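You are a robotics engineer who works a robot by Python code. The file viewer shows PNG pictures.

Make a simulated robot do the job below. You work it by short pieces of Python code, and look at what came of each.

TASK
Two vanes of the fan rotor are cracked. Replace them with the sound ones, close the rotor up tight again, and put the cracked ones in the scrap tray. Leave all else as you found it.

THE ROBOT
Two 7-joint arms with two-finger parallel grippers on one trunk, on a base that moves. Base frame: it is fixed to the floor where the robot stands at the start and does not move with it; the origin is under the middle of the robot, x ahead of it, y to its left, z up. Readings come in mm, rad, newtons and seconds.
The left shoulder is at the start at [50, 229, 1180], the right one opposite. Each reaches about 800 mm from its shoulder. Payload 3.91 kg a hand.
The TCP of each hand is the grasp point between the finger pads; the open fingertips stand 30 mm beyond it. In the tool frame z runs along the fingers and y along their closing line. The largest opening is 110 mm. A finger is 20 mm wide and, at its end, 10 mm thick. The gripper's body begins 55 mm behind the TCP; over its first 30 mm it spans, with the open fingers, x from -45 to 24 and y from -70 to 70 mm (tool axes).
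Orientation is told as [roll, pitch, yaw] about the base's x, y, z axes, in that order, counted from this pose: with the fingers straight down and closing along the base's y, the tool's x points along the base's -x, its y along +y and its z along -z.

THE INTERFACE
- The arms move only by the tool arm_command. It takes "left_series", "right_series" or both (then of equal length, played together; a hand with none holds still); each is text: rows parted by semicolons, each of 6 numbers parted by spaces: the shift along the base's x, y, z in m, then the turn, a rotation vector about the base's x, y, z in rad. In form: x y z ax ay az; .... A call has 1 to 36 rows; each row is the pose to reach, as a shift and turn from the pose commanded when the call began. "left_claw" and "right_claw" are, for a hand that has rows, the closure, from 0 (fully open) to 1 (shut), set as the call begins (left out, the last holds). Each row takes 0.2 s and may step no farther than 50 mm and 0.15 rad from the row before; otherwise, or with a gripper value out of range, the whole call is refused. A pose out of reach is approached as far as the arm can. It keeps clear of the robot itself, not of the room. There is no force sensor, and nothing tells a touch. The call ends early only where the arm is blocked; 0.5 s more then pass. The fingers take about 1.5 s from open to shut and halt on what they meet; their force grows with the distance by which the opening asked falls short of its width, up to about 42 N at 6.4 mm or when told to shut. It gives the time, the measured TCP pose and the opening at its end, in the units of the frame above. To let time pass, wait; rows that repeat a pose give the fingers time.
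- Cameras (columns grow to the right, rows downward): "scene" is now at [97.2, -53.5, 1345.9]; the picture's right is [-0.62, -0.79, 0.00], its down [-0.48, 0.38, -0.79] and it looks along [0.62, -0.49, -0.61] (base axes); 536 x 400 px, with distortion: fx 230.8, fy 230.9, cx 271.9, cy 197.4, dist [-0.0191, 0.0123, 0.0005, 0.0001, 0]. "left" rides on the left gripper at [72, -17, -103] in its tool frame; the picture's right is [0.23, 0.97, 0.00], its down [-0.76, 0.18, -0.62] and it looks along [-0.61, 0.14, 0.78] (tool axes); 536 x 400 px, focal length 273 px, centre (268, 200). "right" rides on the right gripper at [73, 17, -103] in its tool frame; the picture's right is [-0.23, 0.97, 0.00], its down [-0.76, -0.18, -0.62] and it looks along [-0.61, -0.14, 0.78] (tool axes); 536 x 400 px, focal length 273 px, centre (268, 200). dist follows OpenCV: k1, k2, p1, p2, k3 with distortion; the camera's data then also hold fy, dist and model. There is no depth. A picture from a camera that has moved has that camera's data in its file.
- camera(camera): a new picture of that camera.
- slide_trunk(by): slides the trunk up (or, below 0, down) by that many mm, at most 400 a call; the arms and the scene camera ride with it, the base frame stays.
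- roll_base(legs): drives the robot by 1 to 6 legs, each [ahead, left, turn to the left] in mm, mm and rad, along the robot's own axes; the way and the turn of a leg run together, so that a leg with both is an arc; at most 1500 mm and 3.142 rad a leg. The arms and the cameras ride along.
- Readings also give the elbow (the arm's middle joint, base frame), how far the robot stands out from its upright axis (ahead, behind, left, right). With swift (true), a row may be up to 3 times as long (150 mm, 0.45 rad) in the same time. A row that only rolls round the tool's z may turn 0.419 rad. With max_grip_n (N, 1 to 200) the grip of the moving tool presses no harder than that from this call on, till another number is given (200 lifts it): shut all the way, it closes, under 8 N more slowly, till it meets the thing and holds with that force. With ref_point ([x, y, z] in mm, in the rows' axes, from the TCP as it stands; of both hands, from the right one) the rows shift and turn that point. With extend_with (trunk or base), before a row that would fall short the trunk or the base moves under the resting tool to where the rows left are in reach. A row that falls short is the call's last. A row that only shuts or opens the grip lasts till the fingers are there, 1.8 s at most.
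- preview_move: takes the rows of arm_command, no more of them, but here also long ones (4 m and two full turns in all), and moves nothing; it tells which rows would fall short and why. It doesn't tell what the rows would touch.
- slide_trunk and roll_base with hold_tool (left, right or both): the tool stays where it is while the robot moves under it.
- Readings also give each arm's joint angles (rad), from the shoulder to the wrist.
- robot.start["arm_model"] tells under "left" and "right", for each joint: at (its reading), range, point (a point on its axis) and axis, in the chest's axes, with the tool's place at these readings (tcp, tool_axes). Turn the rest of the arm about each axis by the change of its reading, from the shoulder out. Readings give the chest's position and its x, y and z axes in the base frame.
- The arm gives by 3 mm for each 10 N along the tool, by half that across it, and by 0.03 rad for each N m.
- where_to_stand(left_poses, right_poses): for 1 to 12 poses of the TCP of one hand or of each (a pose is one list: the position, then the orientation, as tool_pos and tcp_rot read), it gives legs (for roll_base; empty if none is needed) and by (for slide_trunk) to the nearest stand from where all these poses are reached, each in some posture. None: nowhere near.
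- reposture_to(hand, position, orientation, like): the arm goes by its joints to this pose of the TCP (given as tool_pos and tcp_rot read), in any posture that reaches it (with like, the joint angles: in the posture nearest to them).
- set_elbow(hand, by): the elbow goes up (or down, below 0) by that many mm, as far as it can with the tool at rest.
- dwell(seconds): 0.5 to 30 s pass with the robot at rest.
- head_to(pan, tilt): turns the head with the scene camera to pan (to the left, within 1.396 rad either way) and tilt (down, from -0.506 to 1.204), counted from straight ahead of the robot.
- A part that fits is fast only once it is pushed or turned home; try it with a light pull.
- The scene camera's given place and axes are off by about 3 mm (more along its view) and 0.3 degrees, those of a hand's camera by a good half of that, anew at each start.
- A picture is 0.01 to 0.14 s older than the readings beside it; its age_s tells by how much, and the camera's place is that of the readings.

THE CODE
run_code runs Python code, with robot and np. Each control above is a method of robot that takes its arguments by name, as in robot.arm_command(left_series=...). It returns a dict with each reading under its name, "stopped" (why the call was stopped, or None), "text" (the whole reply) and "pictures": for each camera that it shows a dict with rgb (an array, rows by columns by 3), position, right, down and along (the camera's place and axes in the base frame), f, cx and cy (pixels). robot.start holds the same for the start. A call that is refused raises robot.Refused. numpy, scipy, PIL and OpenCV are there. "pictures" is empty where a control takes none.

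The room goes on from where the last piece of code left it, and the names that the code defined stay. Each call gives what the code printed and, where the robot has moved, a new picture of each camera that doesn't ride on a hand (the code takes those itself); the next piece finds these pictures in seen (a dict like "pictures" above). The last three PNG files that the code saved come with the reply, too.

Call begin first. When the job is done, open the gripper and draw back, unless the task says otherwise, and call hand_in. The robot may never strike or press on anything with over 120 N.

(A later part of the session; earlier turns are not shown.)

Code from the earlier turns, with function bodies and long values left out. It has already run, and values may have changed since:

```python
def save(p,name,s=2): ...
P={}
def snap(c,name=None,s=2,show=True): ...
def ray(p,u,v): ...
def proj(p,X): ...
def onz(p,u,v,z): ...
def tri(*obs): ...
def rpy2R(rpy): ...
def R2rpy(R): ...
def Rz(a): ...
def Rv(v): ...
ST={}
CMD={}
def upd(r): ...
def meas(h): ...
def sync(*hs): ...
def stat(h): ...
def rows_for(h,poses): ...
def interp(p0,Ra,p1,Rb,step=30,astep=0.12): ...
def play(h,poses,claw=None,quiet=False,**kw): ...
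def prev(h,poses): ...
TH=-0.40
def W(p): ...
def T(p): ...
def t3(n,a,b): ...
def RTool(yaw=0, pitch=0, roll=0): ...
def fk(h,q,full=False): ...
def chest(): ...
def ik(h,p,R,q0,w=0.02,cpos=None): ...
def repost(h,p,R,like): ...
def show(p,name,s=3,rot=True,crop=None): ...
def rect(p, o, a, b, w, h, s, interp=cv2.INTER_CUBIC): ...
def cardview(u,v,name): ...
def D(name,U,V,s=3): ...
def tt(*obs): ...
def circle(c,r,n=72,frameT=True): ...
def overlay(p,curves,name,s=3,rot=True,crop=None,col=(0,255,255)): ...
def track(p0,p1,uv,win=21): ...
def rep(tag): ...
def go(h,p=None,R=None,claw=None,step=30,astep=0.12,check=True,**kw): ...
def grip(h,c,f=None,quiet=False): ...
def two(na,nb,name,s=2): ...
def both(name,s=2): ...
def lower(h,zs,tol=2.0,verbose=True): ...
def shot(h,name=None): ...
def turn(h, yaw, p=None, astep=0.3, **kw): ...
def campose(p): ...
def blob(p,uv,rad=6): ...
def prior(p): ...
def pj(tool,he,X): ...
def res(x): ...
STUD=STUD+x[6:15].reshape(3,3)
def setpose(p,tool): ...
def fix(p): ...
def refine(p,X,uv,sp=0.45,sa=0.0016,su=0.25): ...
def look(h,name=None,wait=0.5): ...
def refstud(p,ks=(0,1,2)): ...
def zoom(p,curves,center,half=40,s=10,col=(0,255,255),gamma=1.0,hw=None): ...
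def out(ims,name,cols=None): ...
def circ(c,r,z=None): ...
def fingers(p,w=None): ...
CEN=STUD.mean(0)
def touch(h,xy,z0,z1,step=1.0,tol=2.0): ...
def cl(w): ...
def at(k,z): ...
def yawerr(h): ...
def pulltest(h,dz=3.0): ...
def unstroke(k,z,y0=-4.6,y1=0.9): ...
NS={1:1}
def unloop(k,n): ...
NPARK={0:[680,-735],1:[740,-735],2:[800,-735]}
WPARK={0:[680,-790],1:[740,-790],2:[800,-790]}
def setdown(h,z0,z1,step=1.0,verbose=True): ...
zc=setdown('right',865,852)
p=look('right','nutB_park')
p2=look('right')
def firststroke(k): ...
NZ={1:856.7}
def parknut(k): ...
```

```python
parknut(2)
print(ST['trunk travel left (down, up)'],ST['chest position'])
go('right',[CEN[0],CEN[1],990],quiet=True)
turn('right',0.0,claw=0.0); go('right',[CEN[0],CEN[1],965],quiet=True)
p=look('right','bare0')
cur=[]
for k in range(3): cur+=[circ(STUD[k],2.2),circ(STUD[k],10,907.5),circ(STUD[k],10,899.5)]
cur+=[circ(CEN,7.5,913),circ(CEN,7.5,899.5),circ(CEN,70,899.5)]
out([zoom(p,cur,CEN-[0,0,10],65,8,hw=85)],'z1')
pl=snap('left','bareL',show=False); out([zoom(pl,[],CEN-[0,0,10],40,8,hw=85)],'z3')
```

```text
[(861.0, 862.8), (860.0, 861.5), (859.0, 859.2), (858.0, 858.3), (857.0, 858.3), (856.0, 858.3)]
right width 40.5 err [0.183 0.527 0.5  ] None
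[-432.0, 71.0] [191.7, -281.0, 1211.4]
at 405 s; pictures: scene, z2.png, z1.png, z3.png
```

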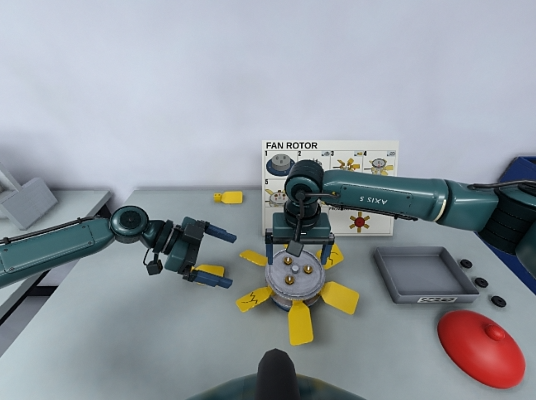

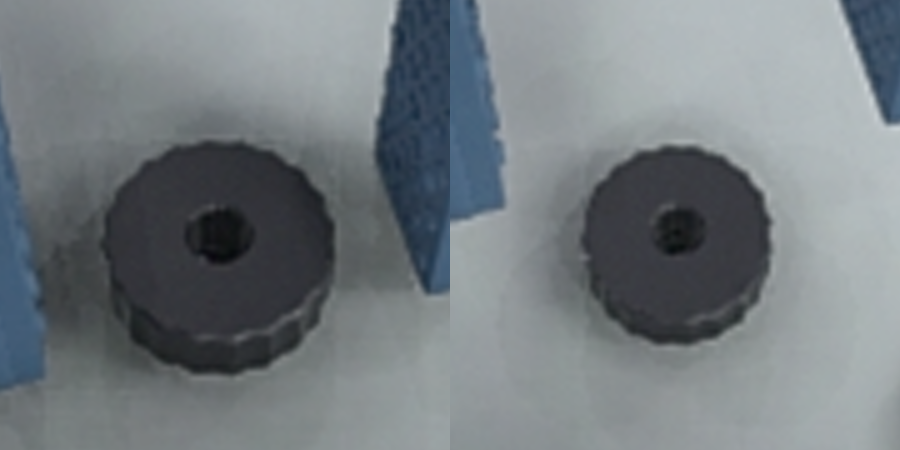

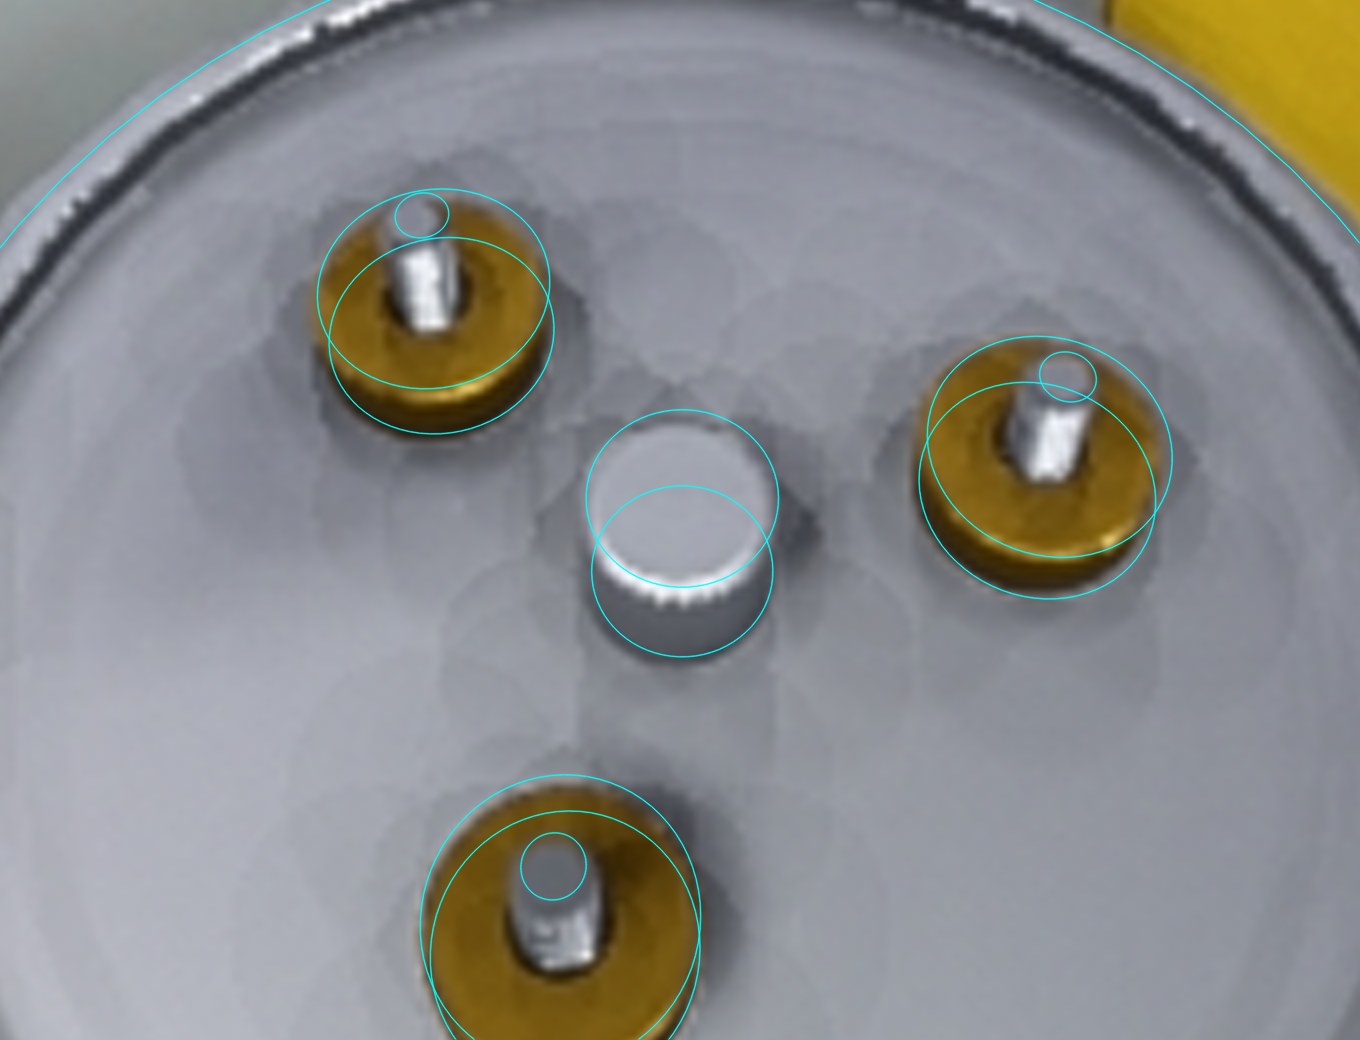

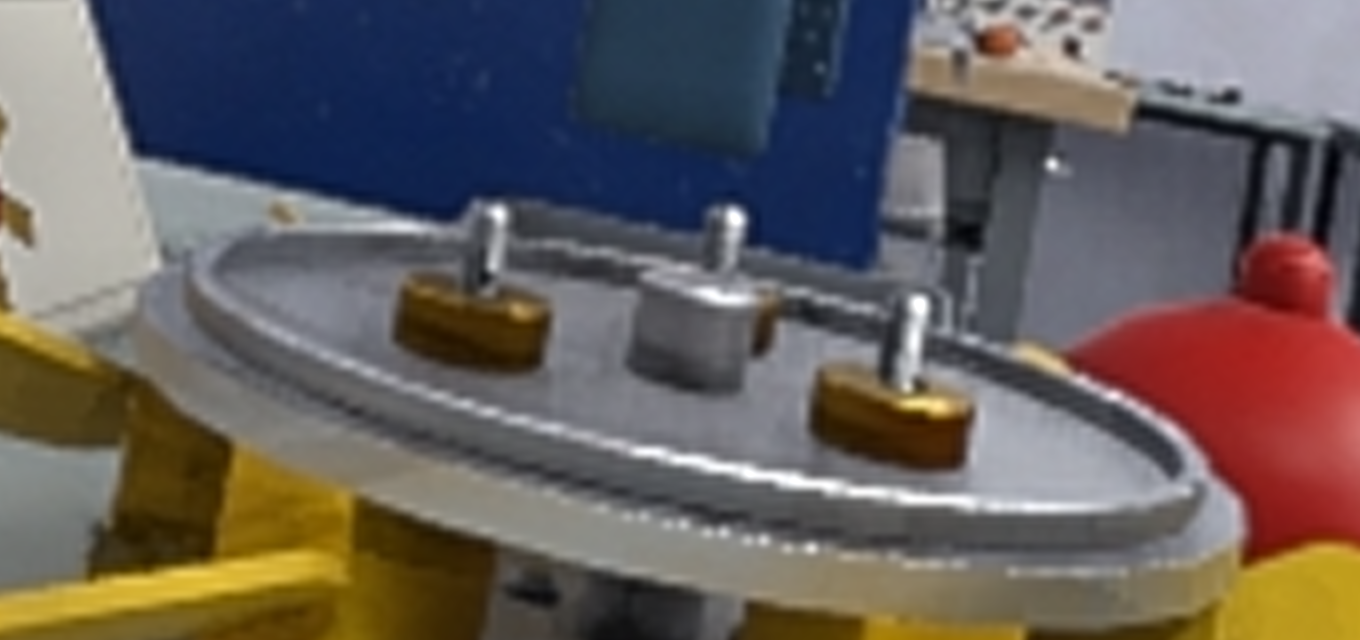

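```python
WY={0:0.53,1:-1.56,2:-0.51}; WZ={}
def takewasher(k):
    grip('right',cl(32),quiet=True)
    go('right',at(k,965),quiet=True); turn('right',WY[k])
    go('right',at(k,931.5),step=8,quiet=True); grip('right',1.0)
    a=look('right','w%d_seat'%k)
    go('right',at(k,936),quiet=True); print(T(meas('right')[0]-CMD['right'][0]))
    go('right',at(k,946),step=4,quiet=True); b=look('right','w%d_mid'%k)
    go('right',at(k,956),step=4,quiet=True); c=look('right','w%d_up'%k); pl=snap('left',show=False)
    out([zoom(q,[],at(k,915),40,5) for q in (a,b,c,pl)],'z1')
def parkwasher(k):
    go('right',at(k,1000),quiet=True); turn('right',-0.8)
    go('right',W(WPARK[k]+[1000]),quiet=True); go('right',W(WPARK[k]+[880]),quiet=True)
    zc=setdown('right',857,847); WZ[k]=zc
    go('right',W(WPARK[k]+[zc-0.5]),quiet=True); grip('right',cl(34))
    p=look('right','wpark%d'%k)
    go('right',W(WPARK[k]+[900]),step=10,quiet=True); p2=look('right')
    out([zoom(q,[],W(WPARK[k]+[828]),45,5) for q in (p,p2)],'z2')
    go('right',W(WPARK[k]+[990]),quiet=True)
takewasher(1)
```

```text
right width 18.8 err [-0.339 -0.72   0.3  ] None
[ 0.603 -1.407  0.   ]
at 415 s; pictures: scene, z1.png
```

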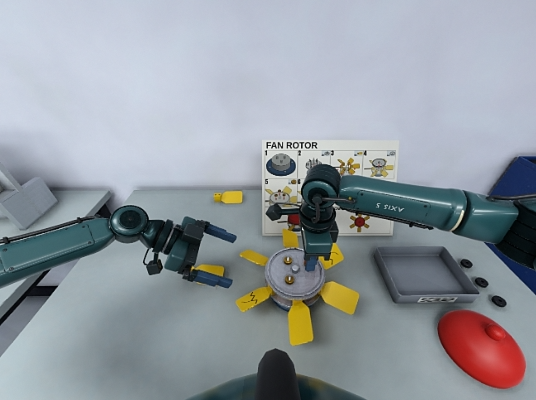

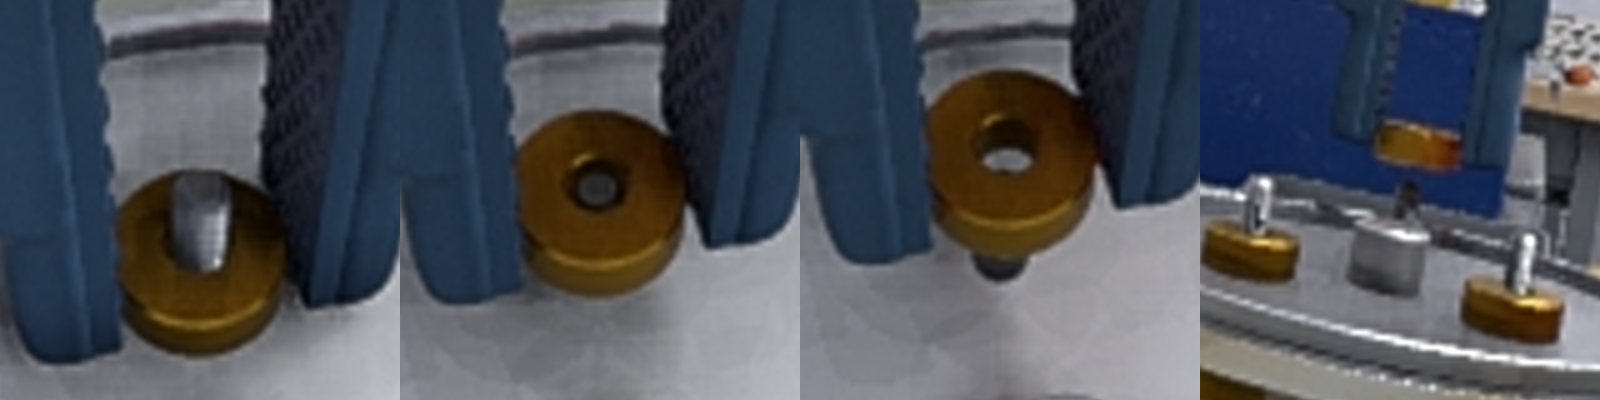

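```python
WPARK[0]=[690,-795]
parkwasher(1)
go('right',at(0,990),quiet=True); takewasher(0); parkwasher(0)
go('right',at(2,990),quiet=True); takewasher(2); parkwasher(2)
p=look('right'); show(p,'pk',2)
```

```text
[(856.0, 857.3), (855.0, 856.5), (854.0, 855.2), (853.0, 854.0), (852.0, 853.2), (851.0, 851.9), (850.0, 851.3), (849.0, 851.2), (848.0, 851.2)]
right width 33.7 err [-0.037  1.513  0.3  ] None
right width 17.6 err [-1.562 -0.19   0.4  ] None
[-0.269  1.116  2.   ]
[(856.0, 856.7), (855.0, 856.0), (854.0, 854.3), (853.0, 853.1), (852.0, 852.7), (851.0, 852.6)]
right width 33.4 err [0.694 0.556 1.   ] None
right width 18.2 err [-0.428  1.136  1.1  ] None
[-1.073  0.863  2.1  ]
Traceback (most recent call last):
  File "code44", line 5, in <module>
    go('right',at(2,990),quiet=True); takewasher(2); parkwasher(2)
                                                     ~~~~~~~~~~^^^
  File "code43", line 14, in parkwasher
    go('right',W(WPARK[k]+[1000]),quiet=True); go('right',W(WPARK[k]+[880]),quiet=True)
                                               ~~^^^^^^^^^^^^^^^^^^^^^^^^^^^^^^^^^^^^^^
  File "code22", line 8, in go
    if 'every row is in reach' not in t: raise Exception(t)
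                                         ^^^^^^^^^^^^^^^^^^
Exception: right hand would fall short: row 4 (row 4: joint 4, 7 at its end (1 is at the shoulder); short by 10.0 mm and 0.0 rad; the last pose is in reach with the trunk moved by -50.0 mm; with extend_with the robot looks for a place from which the rows are in reach)
at 479 s; pictures: scene, z2.png, z1.png
```

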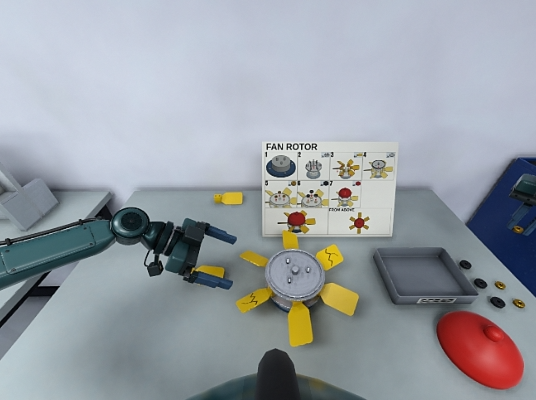

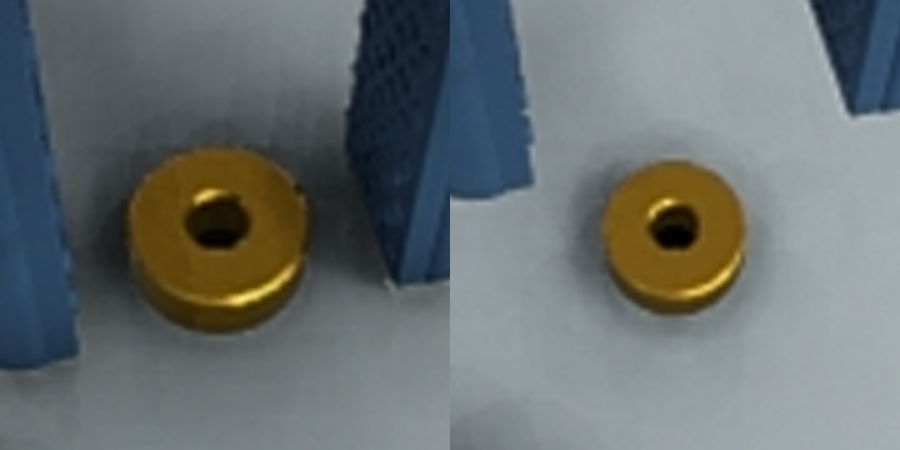

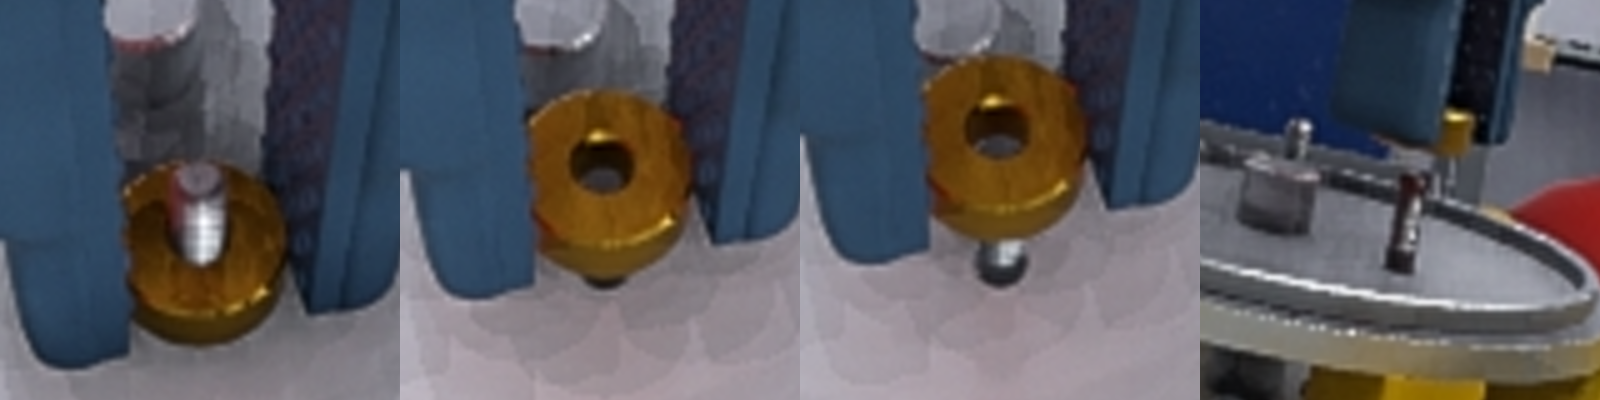

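```python
r=upd(robot.slide_trunk(by=-60,hold_tool='both')); print(r['text'])
print(T(meas('right')[0]-CMD['right'][0]),T(meas('left')[0]-CMD['left'][0]))
p=look('right')
def toolpt(p,v): return p['tool'][0]+p['tool'][1]@np.array(v,float)
def toolcirc(p,x,y,z,r):
    a=np.linspace(0,2*np.pi,49); return np.stack([x+r*np.cos(a),y+r*np.sin(a),z+0*a],1)@p['tool'][1].T+p['tool'][0]
out([zoom(q,[toolcirc(q,0,0,24,10),toolcirc(q,0,0,32,10),toolcirc(q,0,0,24,3.6)],toolpt(q,[0,0,28]),30,8) for q in (P['w1_up'],P['w0_up'],p)],'z1')
```

```text
time_s: 480.9
left_tool_pos: [637.5, -344.9, 963.1]
left_tcp_rot: [0.001, -0.998, -1.918]
left_grip_width: 109.9
left_joint angles: [1.162, 1.026, -1.34, 1.887, 2.14, -0.822, -1.028]
left_elbow: [578.4, 82.9, 1082.8]
right_tool_pos: [431.1, -1040.6, 1000.7]
right_tcp_rot: [-0.004, 0.0, -1.2]
right_grip_width: 18.2
right_joint angles: [1.592, 0.93, -1.384, 0.513, -1.745, 1.681, -2.766]
right_elbow: [242.6, -808.5, 1160.6]
trunk travel left (down, up): [-371.0, 132.0]
robot x, y, heading: [189.8, -278.6, -0.399]
stands out: [572.0, 295.0, 551.0, 663.0]
chest position: [191.2, -280.7, 1151.5]
chest axes: [[0.9217, -0.3879, 0.0], [0.3879, 0.9217, 0.0], [0.0, 0.0, 1.0]]
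head pan, tilt: [0.0, 0.658]
[ 2.298 -0.578  0.7  ] [-0.513  0.58   1.1  ]
at 481 s; pictures: scene, z1.png
```

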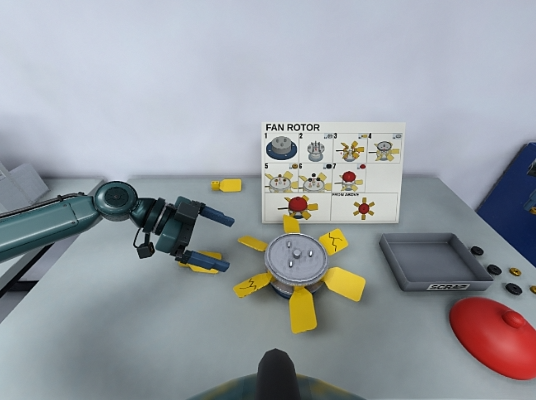

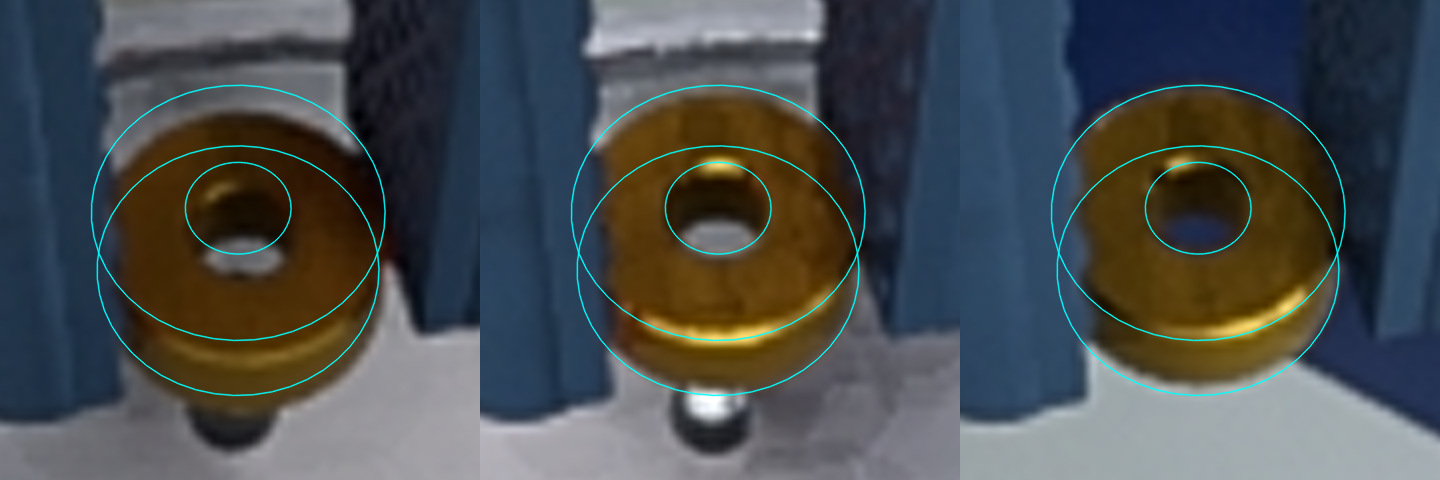

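```python
WPARK[2]=[635,-795]
k=2
go('right',W(WPARK[k]+[1000]),quiet=True); go('right',W(WPARK[k]+[880]),quiet=True)
zc=setdown('right',857,847); WZ[k]=zc
go('right',W(WPARK[k]+[zc-0.5]),quiet=True); grip('right',cl(34))
p=look('right','wpark%d'%k)
go('right',W(WPARK[k]+[990]),step=15,quiet=True); p2=look('right'); show(p2,'pk',2)
go('right',[CEN[0],CEN[1],990],quiet=True); turn('right',0.0)
E=[]
for d in ([5,0,0],[0,5,0],[-5,0,0],[0,-5,0],[0,0,-5],[0,0,5],[5,0,0],[0,-5,0],[-5,0,0],[0,5,0]):
    go('right',np.array([CEN[0],CEN[1],975])+d,quiet=True); E.append(np.r_[T(meas('right')[0]-CMD['right'][0]),1000*yawerr('right')])
print(np.mean(E,0),np.std(E,0))
```

```text
[(856.0, 855.5), (855.0, 854.1), (854.0, 853.3), (853.0, 853.0), (852.0, 851.7), (851.0, 851.7), (850.0, 851.7)]
right width 33.7 err [ 0.23   0.775 -0.9  ] None
[ 0.604 -0.698 -0.69   0.492 -1.403 -1.499] [0.621 0.613 0.597 0.614 0.844 0.671]
at 504 s; pictures: scene, pk.png
```

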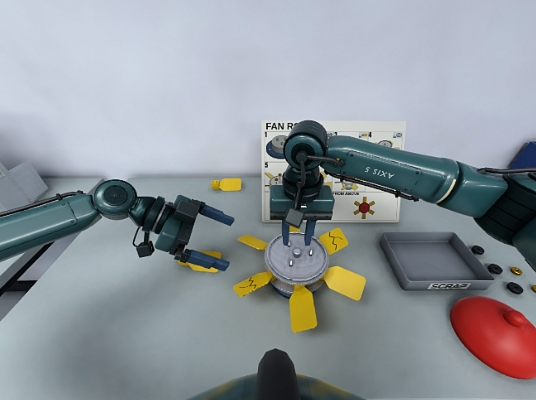

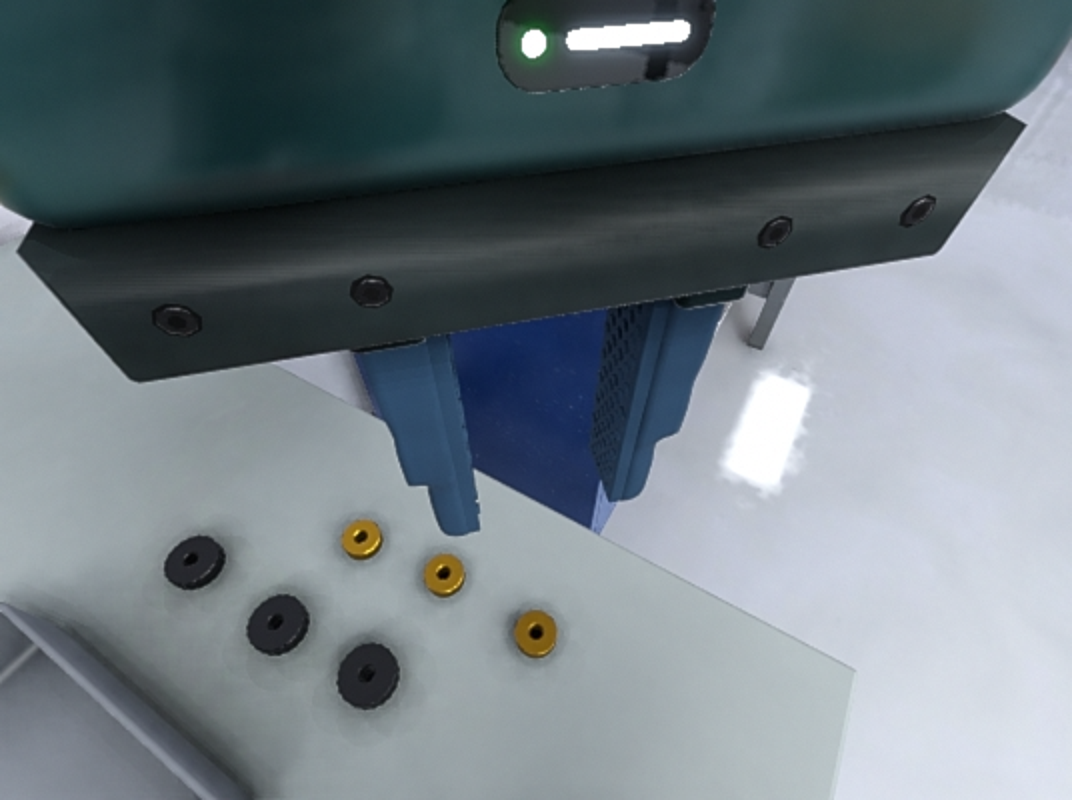

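```python
def cen(z): return np.array([CEN[0],CEN[1],z])
PY=-0.513
turn('right',PY,claw=cl(26)); go('right',cen(955),quiet=True)
a=look('right','pl_pre')
go('right',cen(932),step=6,quiet=True); b=look('right','pl_open'); grip('right',1.0)
c=look('right','pl_seat'); snap('left','pl_seatL',show=False)
for z in (934,937,941):
    go('right',cen(z),quiet=True); print(z,T(meas('right')[0]-CMD['right'][0]),yawerr('right'))
d=look('right','pl_941'); snap('left','pl_941L',show=False)
out([zoom(q,[],cen(905),60,4) for q in (a,c,d)]+[zoom(P[n],[],cen(890),60,4) for n in ('pl_seatL','pl_941L')],'z1',3)
```

```text
right width 15.1 err [ 0.984  0.277 -0.4  ] None
934 [ 1.154  0.131 -2.1  ] [-0.002  0.001 -0.001]
937 [ 1.161 -1.169 -1.4  ] [-0.001  0.    -0.001]
941 [ 1.051  0.631 -0.3  ] [-0.001  0.    -0.001]
at 511 s; pictures: scene, z1.png
```

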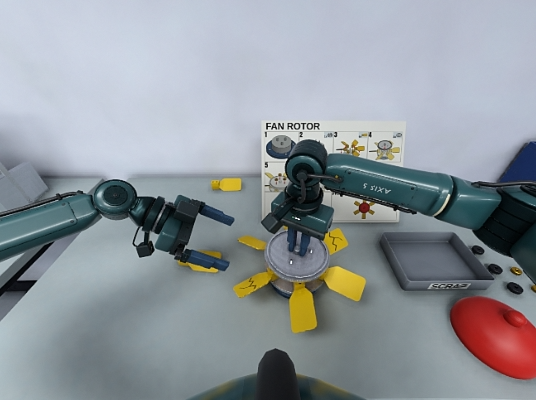

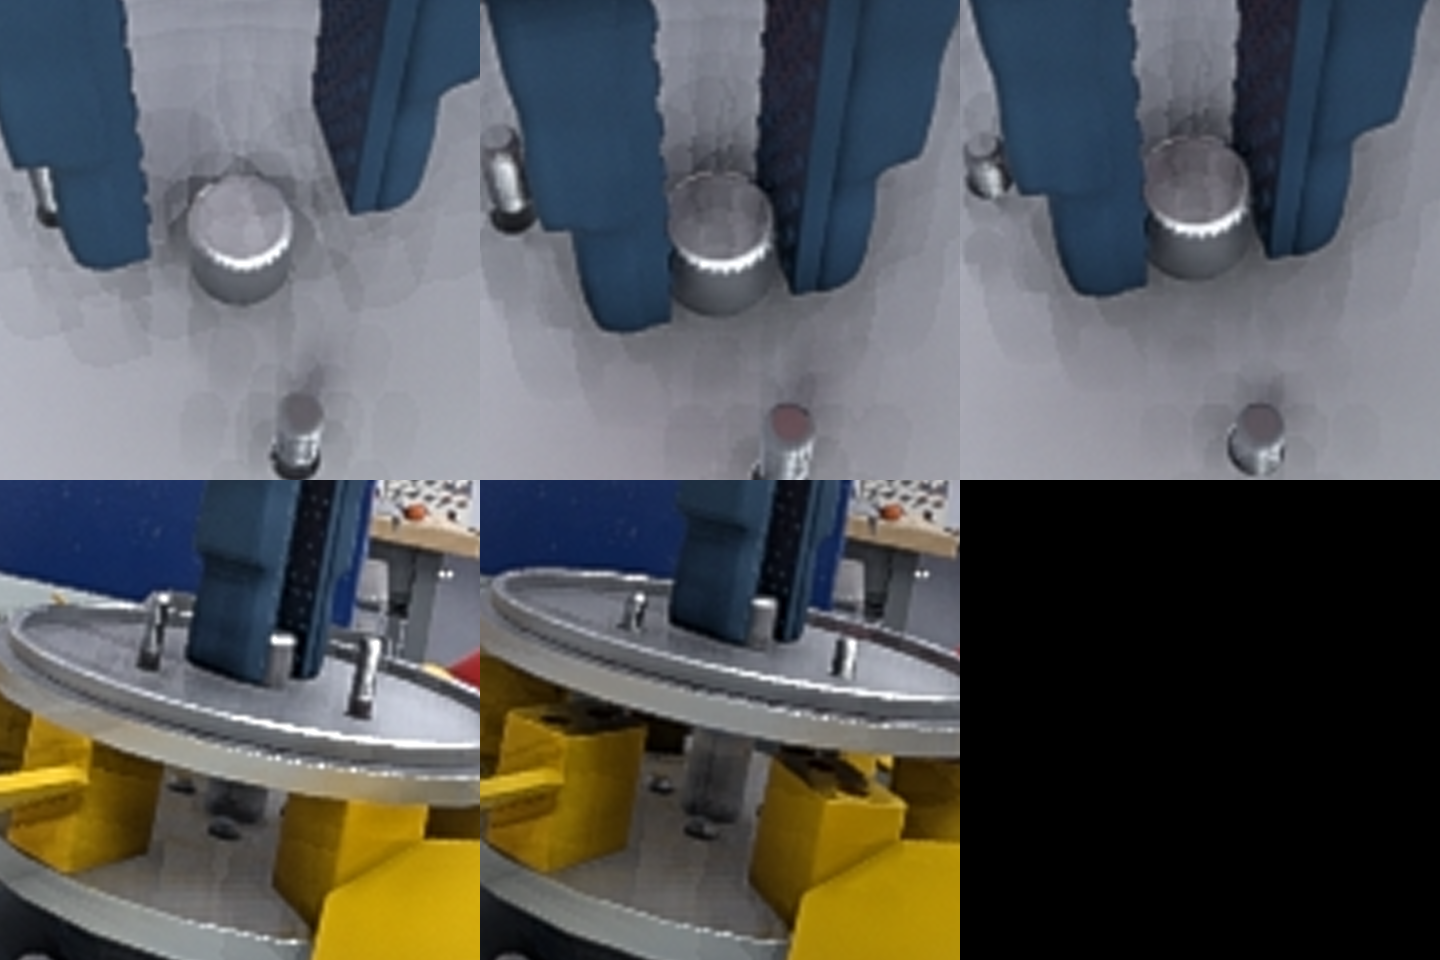

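```python
ims=[]
for z in (951,956,962,975):
    go('right',cen(z),quiet=True,step=3); print(z,T(meas('right')[0]-CMD['right'][0]),yawerr('right'))
    q=look('right','pl_%d'%z); snap('left','pl_%dL'%z,show=False); ims.append(zoom(q,[],toolpt(q,[0,0,32]),70,3,hw=65))
out(ims+[zoom(P['pl_%dL'%z],[],cen(905),70,3,hw=65) for z in (951,956,962,975)],'z1',4)
PPARK=[582,-457]
go('right',cen(1000),quiet=True,step=10)
go('right',W(PPARK+[1000]),quiet=True,step=15)
go('right',W(PPARK+[880]),step=15)
p=look('right'); show(p,'pk',2)
```

```text
951 [ 1.586 -0.12  -0.9  ] [-0.001  0.    -0.001]
956 [ 0.888 -0.524 -0.8  ] [-0.001  0.    -0.001]
962 [ 1.537  0.51  -1.3  ] [-0.001  0.    -0.001]
975 [ 1.218 -0.276  0.1  ] [-0.001  0.    -0.001]
right pos [358.2, -648.0, 879.5] rot [-0.001, -0.001, -0.914] w 15.0 q [1.066, 1.321, -1.396, 2.375, -1.887, 1.442, -1.56] elb [113.1, -818.0, 1116.6] t 524.0 stopped: None
   err [ 0.107 -0.434 -0.5  ] [-0.001  0.    -0.001]
at 524 s; pictures: scene, z1.png, pk.png
```

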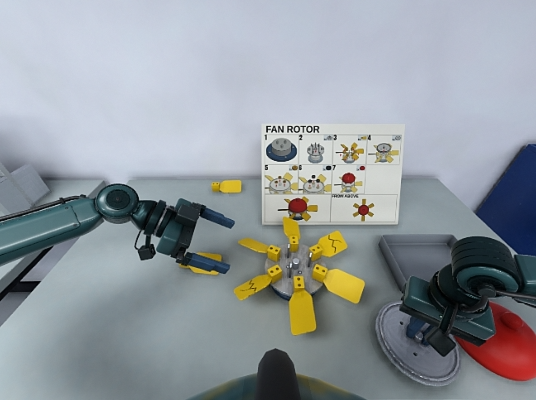

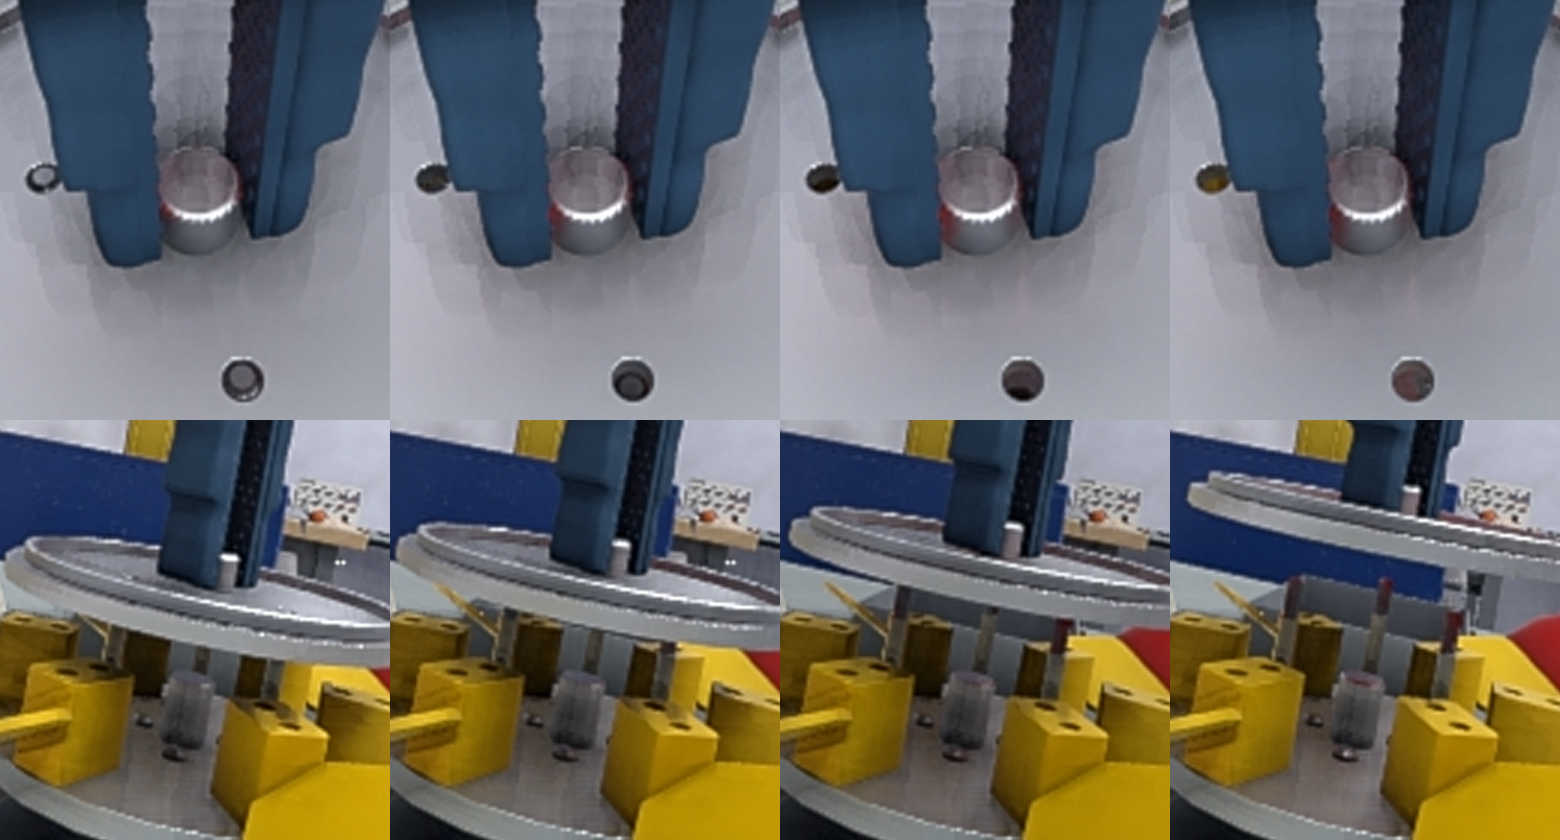

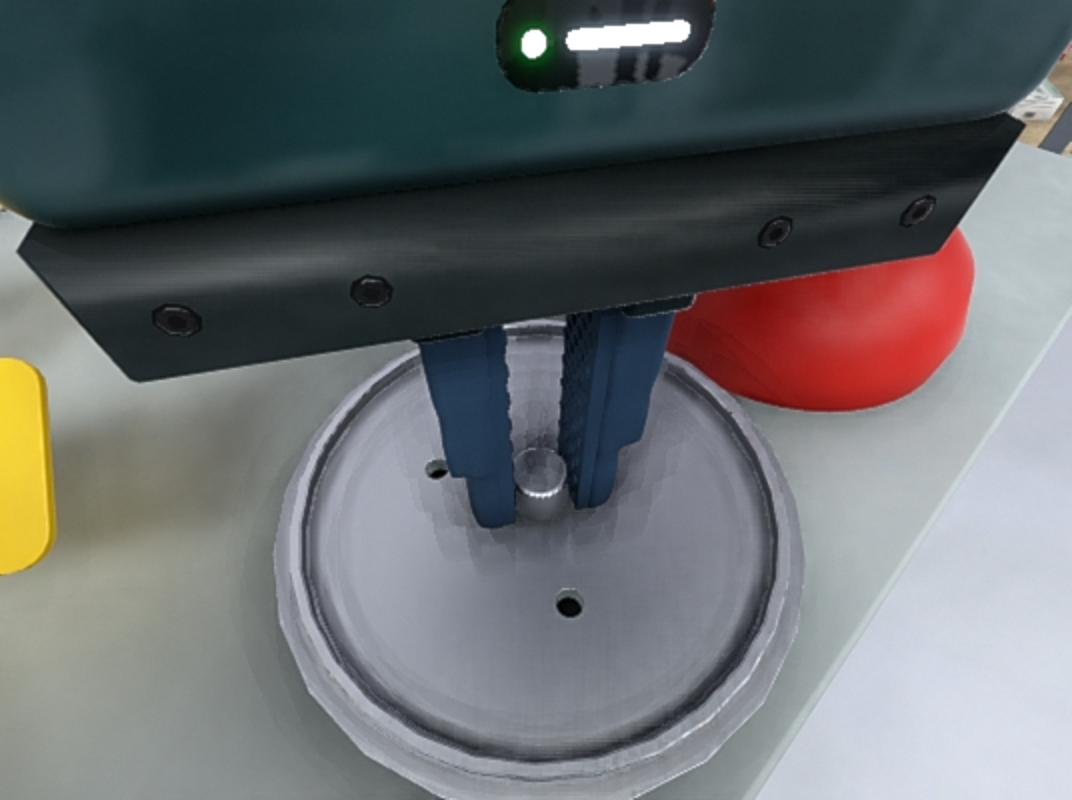

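```python
PPARK=[588,-457]
go('right',W(PPARK+[875]),quiet=True)
PZ=setdown('right',864,852); print(PZ)
look('right','pl_park_held')
go('right',W(PPARK+[PZ]),quiet=True); grip('right',cl(30)); look('right','pl_park_open')
go('right',W(PPARK+[990]),step=15,quiet=True)
go('right',cen(1000),quiet=True); turn('right',0.0,claw=0.0)
go('right',W([760,-237.6,985]),quiet=True)
p=look('right','hub1'); show(p,'hub1',3)
```

```text
[(863.0, 862.9), (862.0, 861.6), (861.0, 860.6), (860.0, 858.5), (859.0, 858.7), (858.0, 858.1), (857.0, 857.9), (856.0, 857.9)]
857.9
right width 30.2 err [ 1.33  -0.629  0.1  ] None
at 539 s; pictures: scene, hub1.png
```

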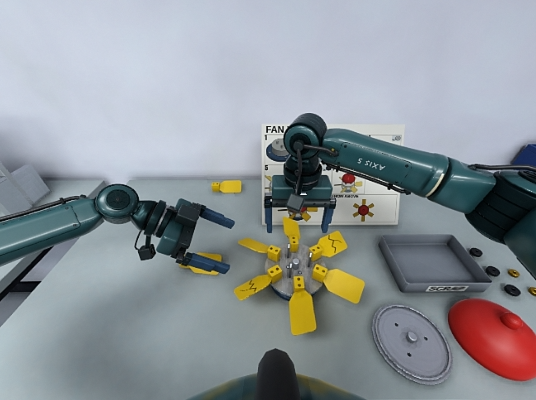

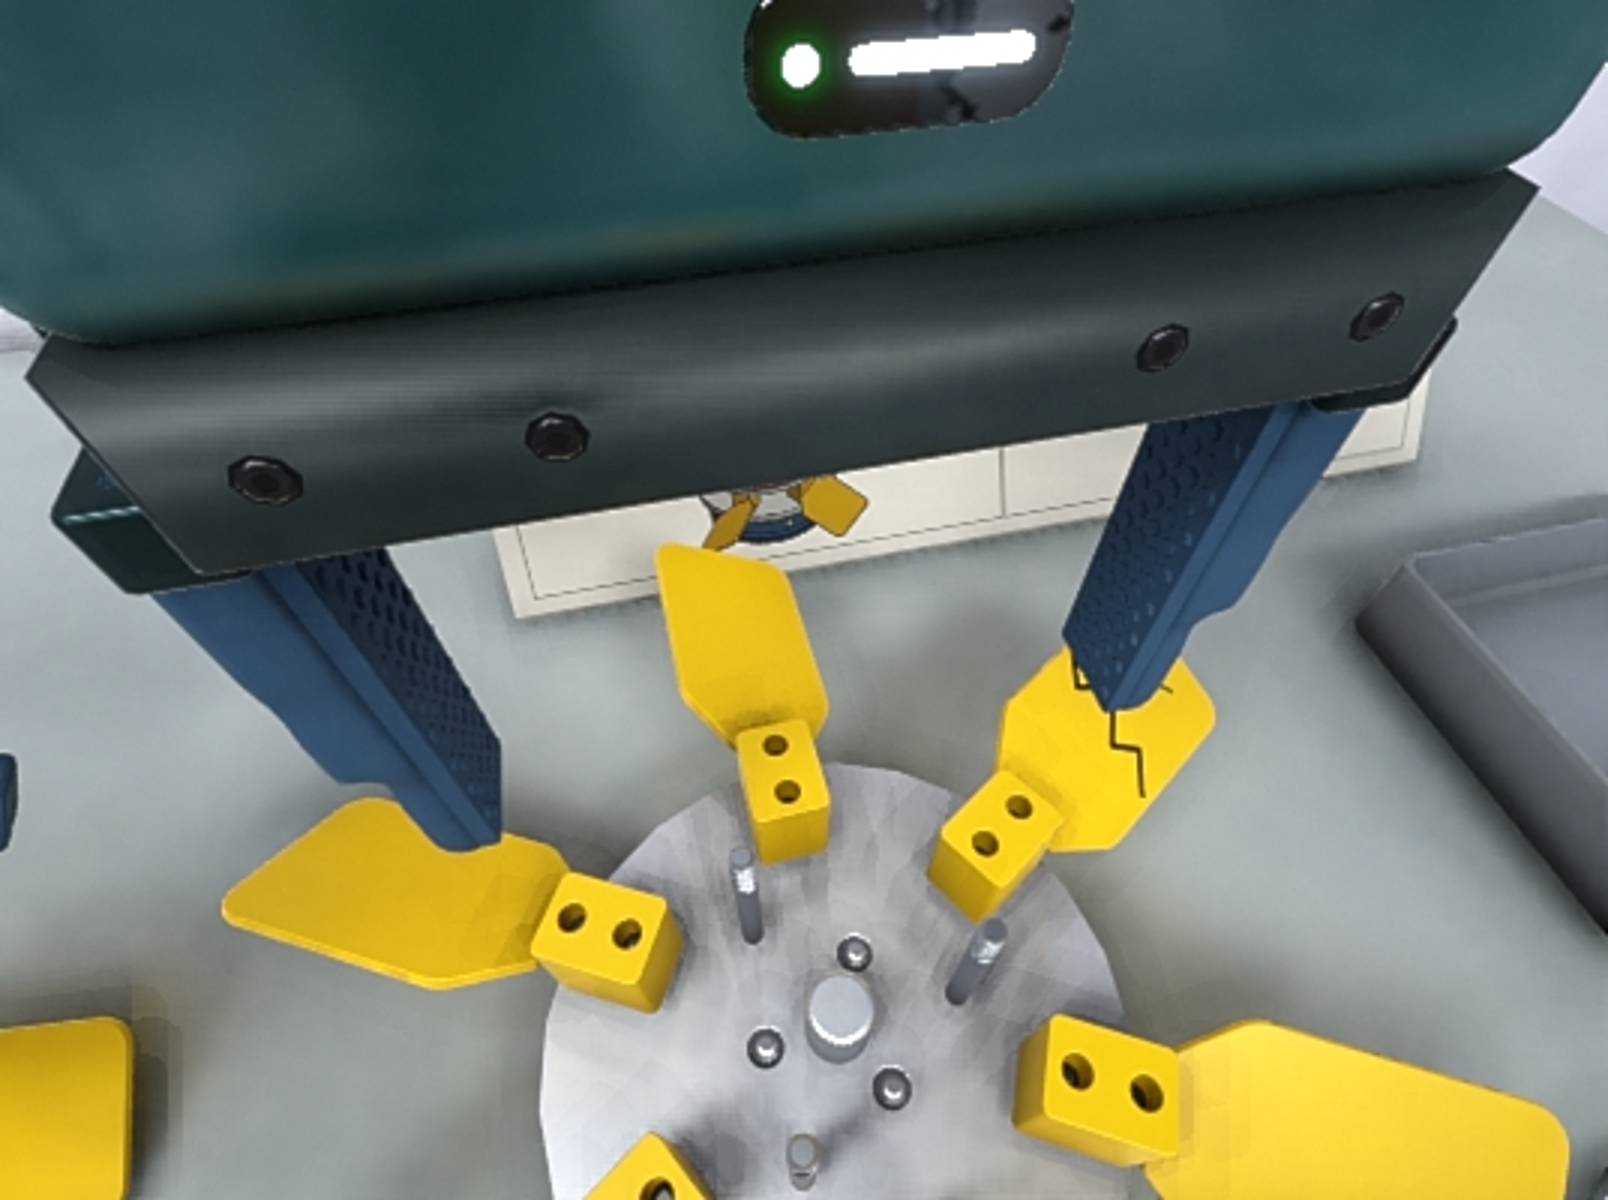

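```python
HV=[]
go('right',cen(1005),quiet=True)
for y in [0.8,0,-1.037,-2.1,-3.1,-4.18]:
    turn('right',y); HV.append(look('right'))
for y in [-4.18,-2.6,-1.037]:
    turn('right',y,cen(960)); HV.append(look('right'))
PH0=np.arctan2(*(STUD[0]-CEN)[[1,0]])
ph=[np.arctan2(*(STUD[k]-CEN)[[1,0]])-a for k,a in enumerate(np.radians([30,-90,150]))]; ph=np.angle(np.exp(1j*np.array(ph))); print(np.degrees(ph-TH)); PH=ph.mean()
def vp(j,r,t=0,z=893.5):
    a=PH+j*np.pi/3; return np.array([CEN[0]+r*np.cos(a)-t*np.sin(a),CEN[1]+r*np.sin(a)+t*np.cos(a),z])
for nm,U,V in [('0',775,744),('0',787,791),('5',1017,806),('5',985,843),('4',1076,1071),('4',1146,1093),('1',627,934),('1',571,917)]:
    X=onz(*D('hub1',U,V),893.5)-CEN; print(nm,np.hypot(X[0],X[1]),np.degrees(np.arctan2(X[1],X[0])-PH))
cur=[]
for j in range(6): cur+=[circ(vp(j,50),3),circ(vp(j,63),3),np.array([vp(j,r,t) for r,t in [(43,9),(70,9),(70,-9),(43,-9),(43,9)]])]
out([zoom(HV[i],cur,cen(890),95,4,hw=100,col=(0,0,255)) for i in (0,2,5,8)],'z1',2)
```

```text
[0.589 0.578 0.55 ]
0 65.20011983340788 0.1143043557065071
0 51.15664212966077 0.058789087055055485
5 65.10947158135262 -59.27483659789794
5 51.48575888467893 -59.63343919281248
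4 51.08002840524876 -119.20947665934001
4 65.27286121676542 -119.37872648693114
1 50.59736176756481 60.186460676854765
1 64.73179687425983 60.26877795637355
at 555 s; pictures: scene, z1.png
```

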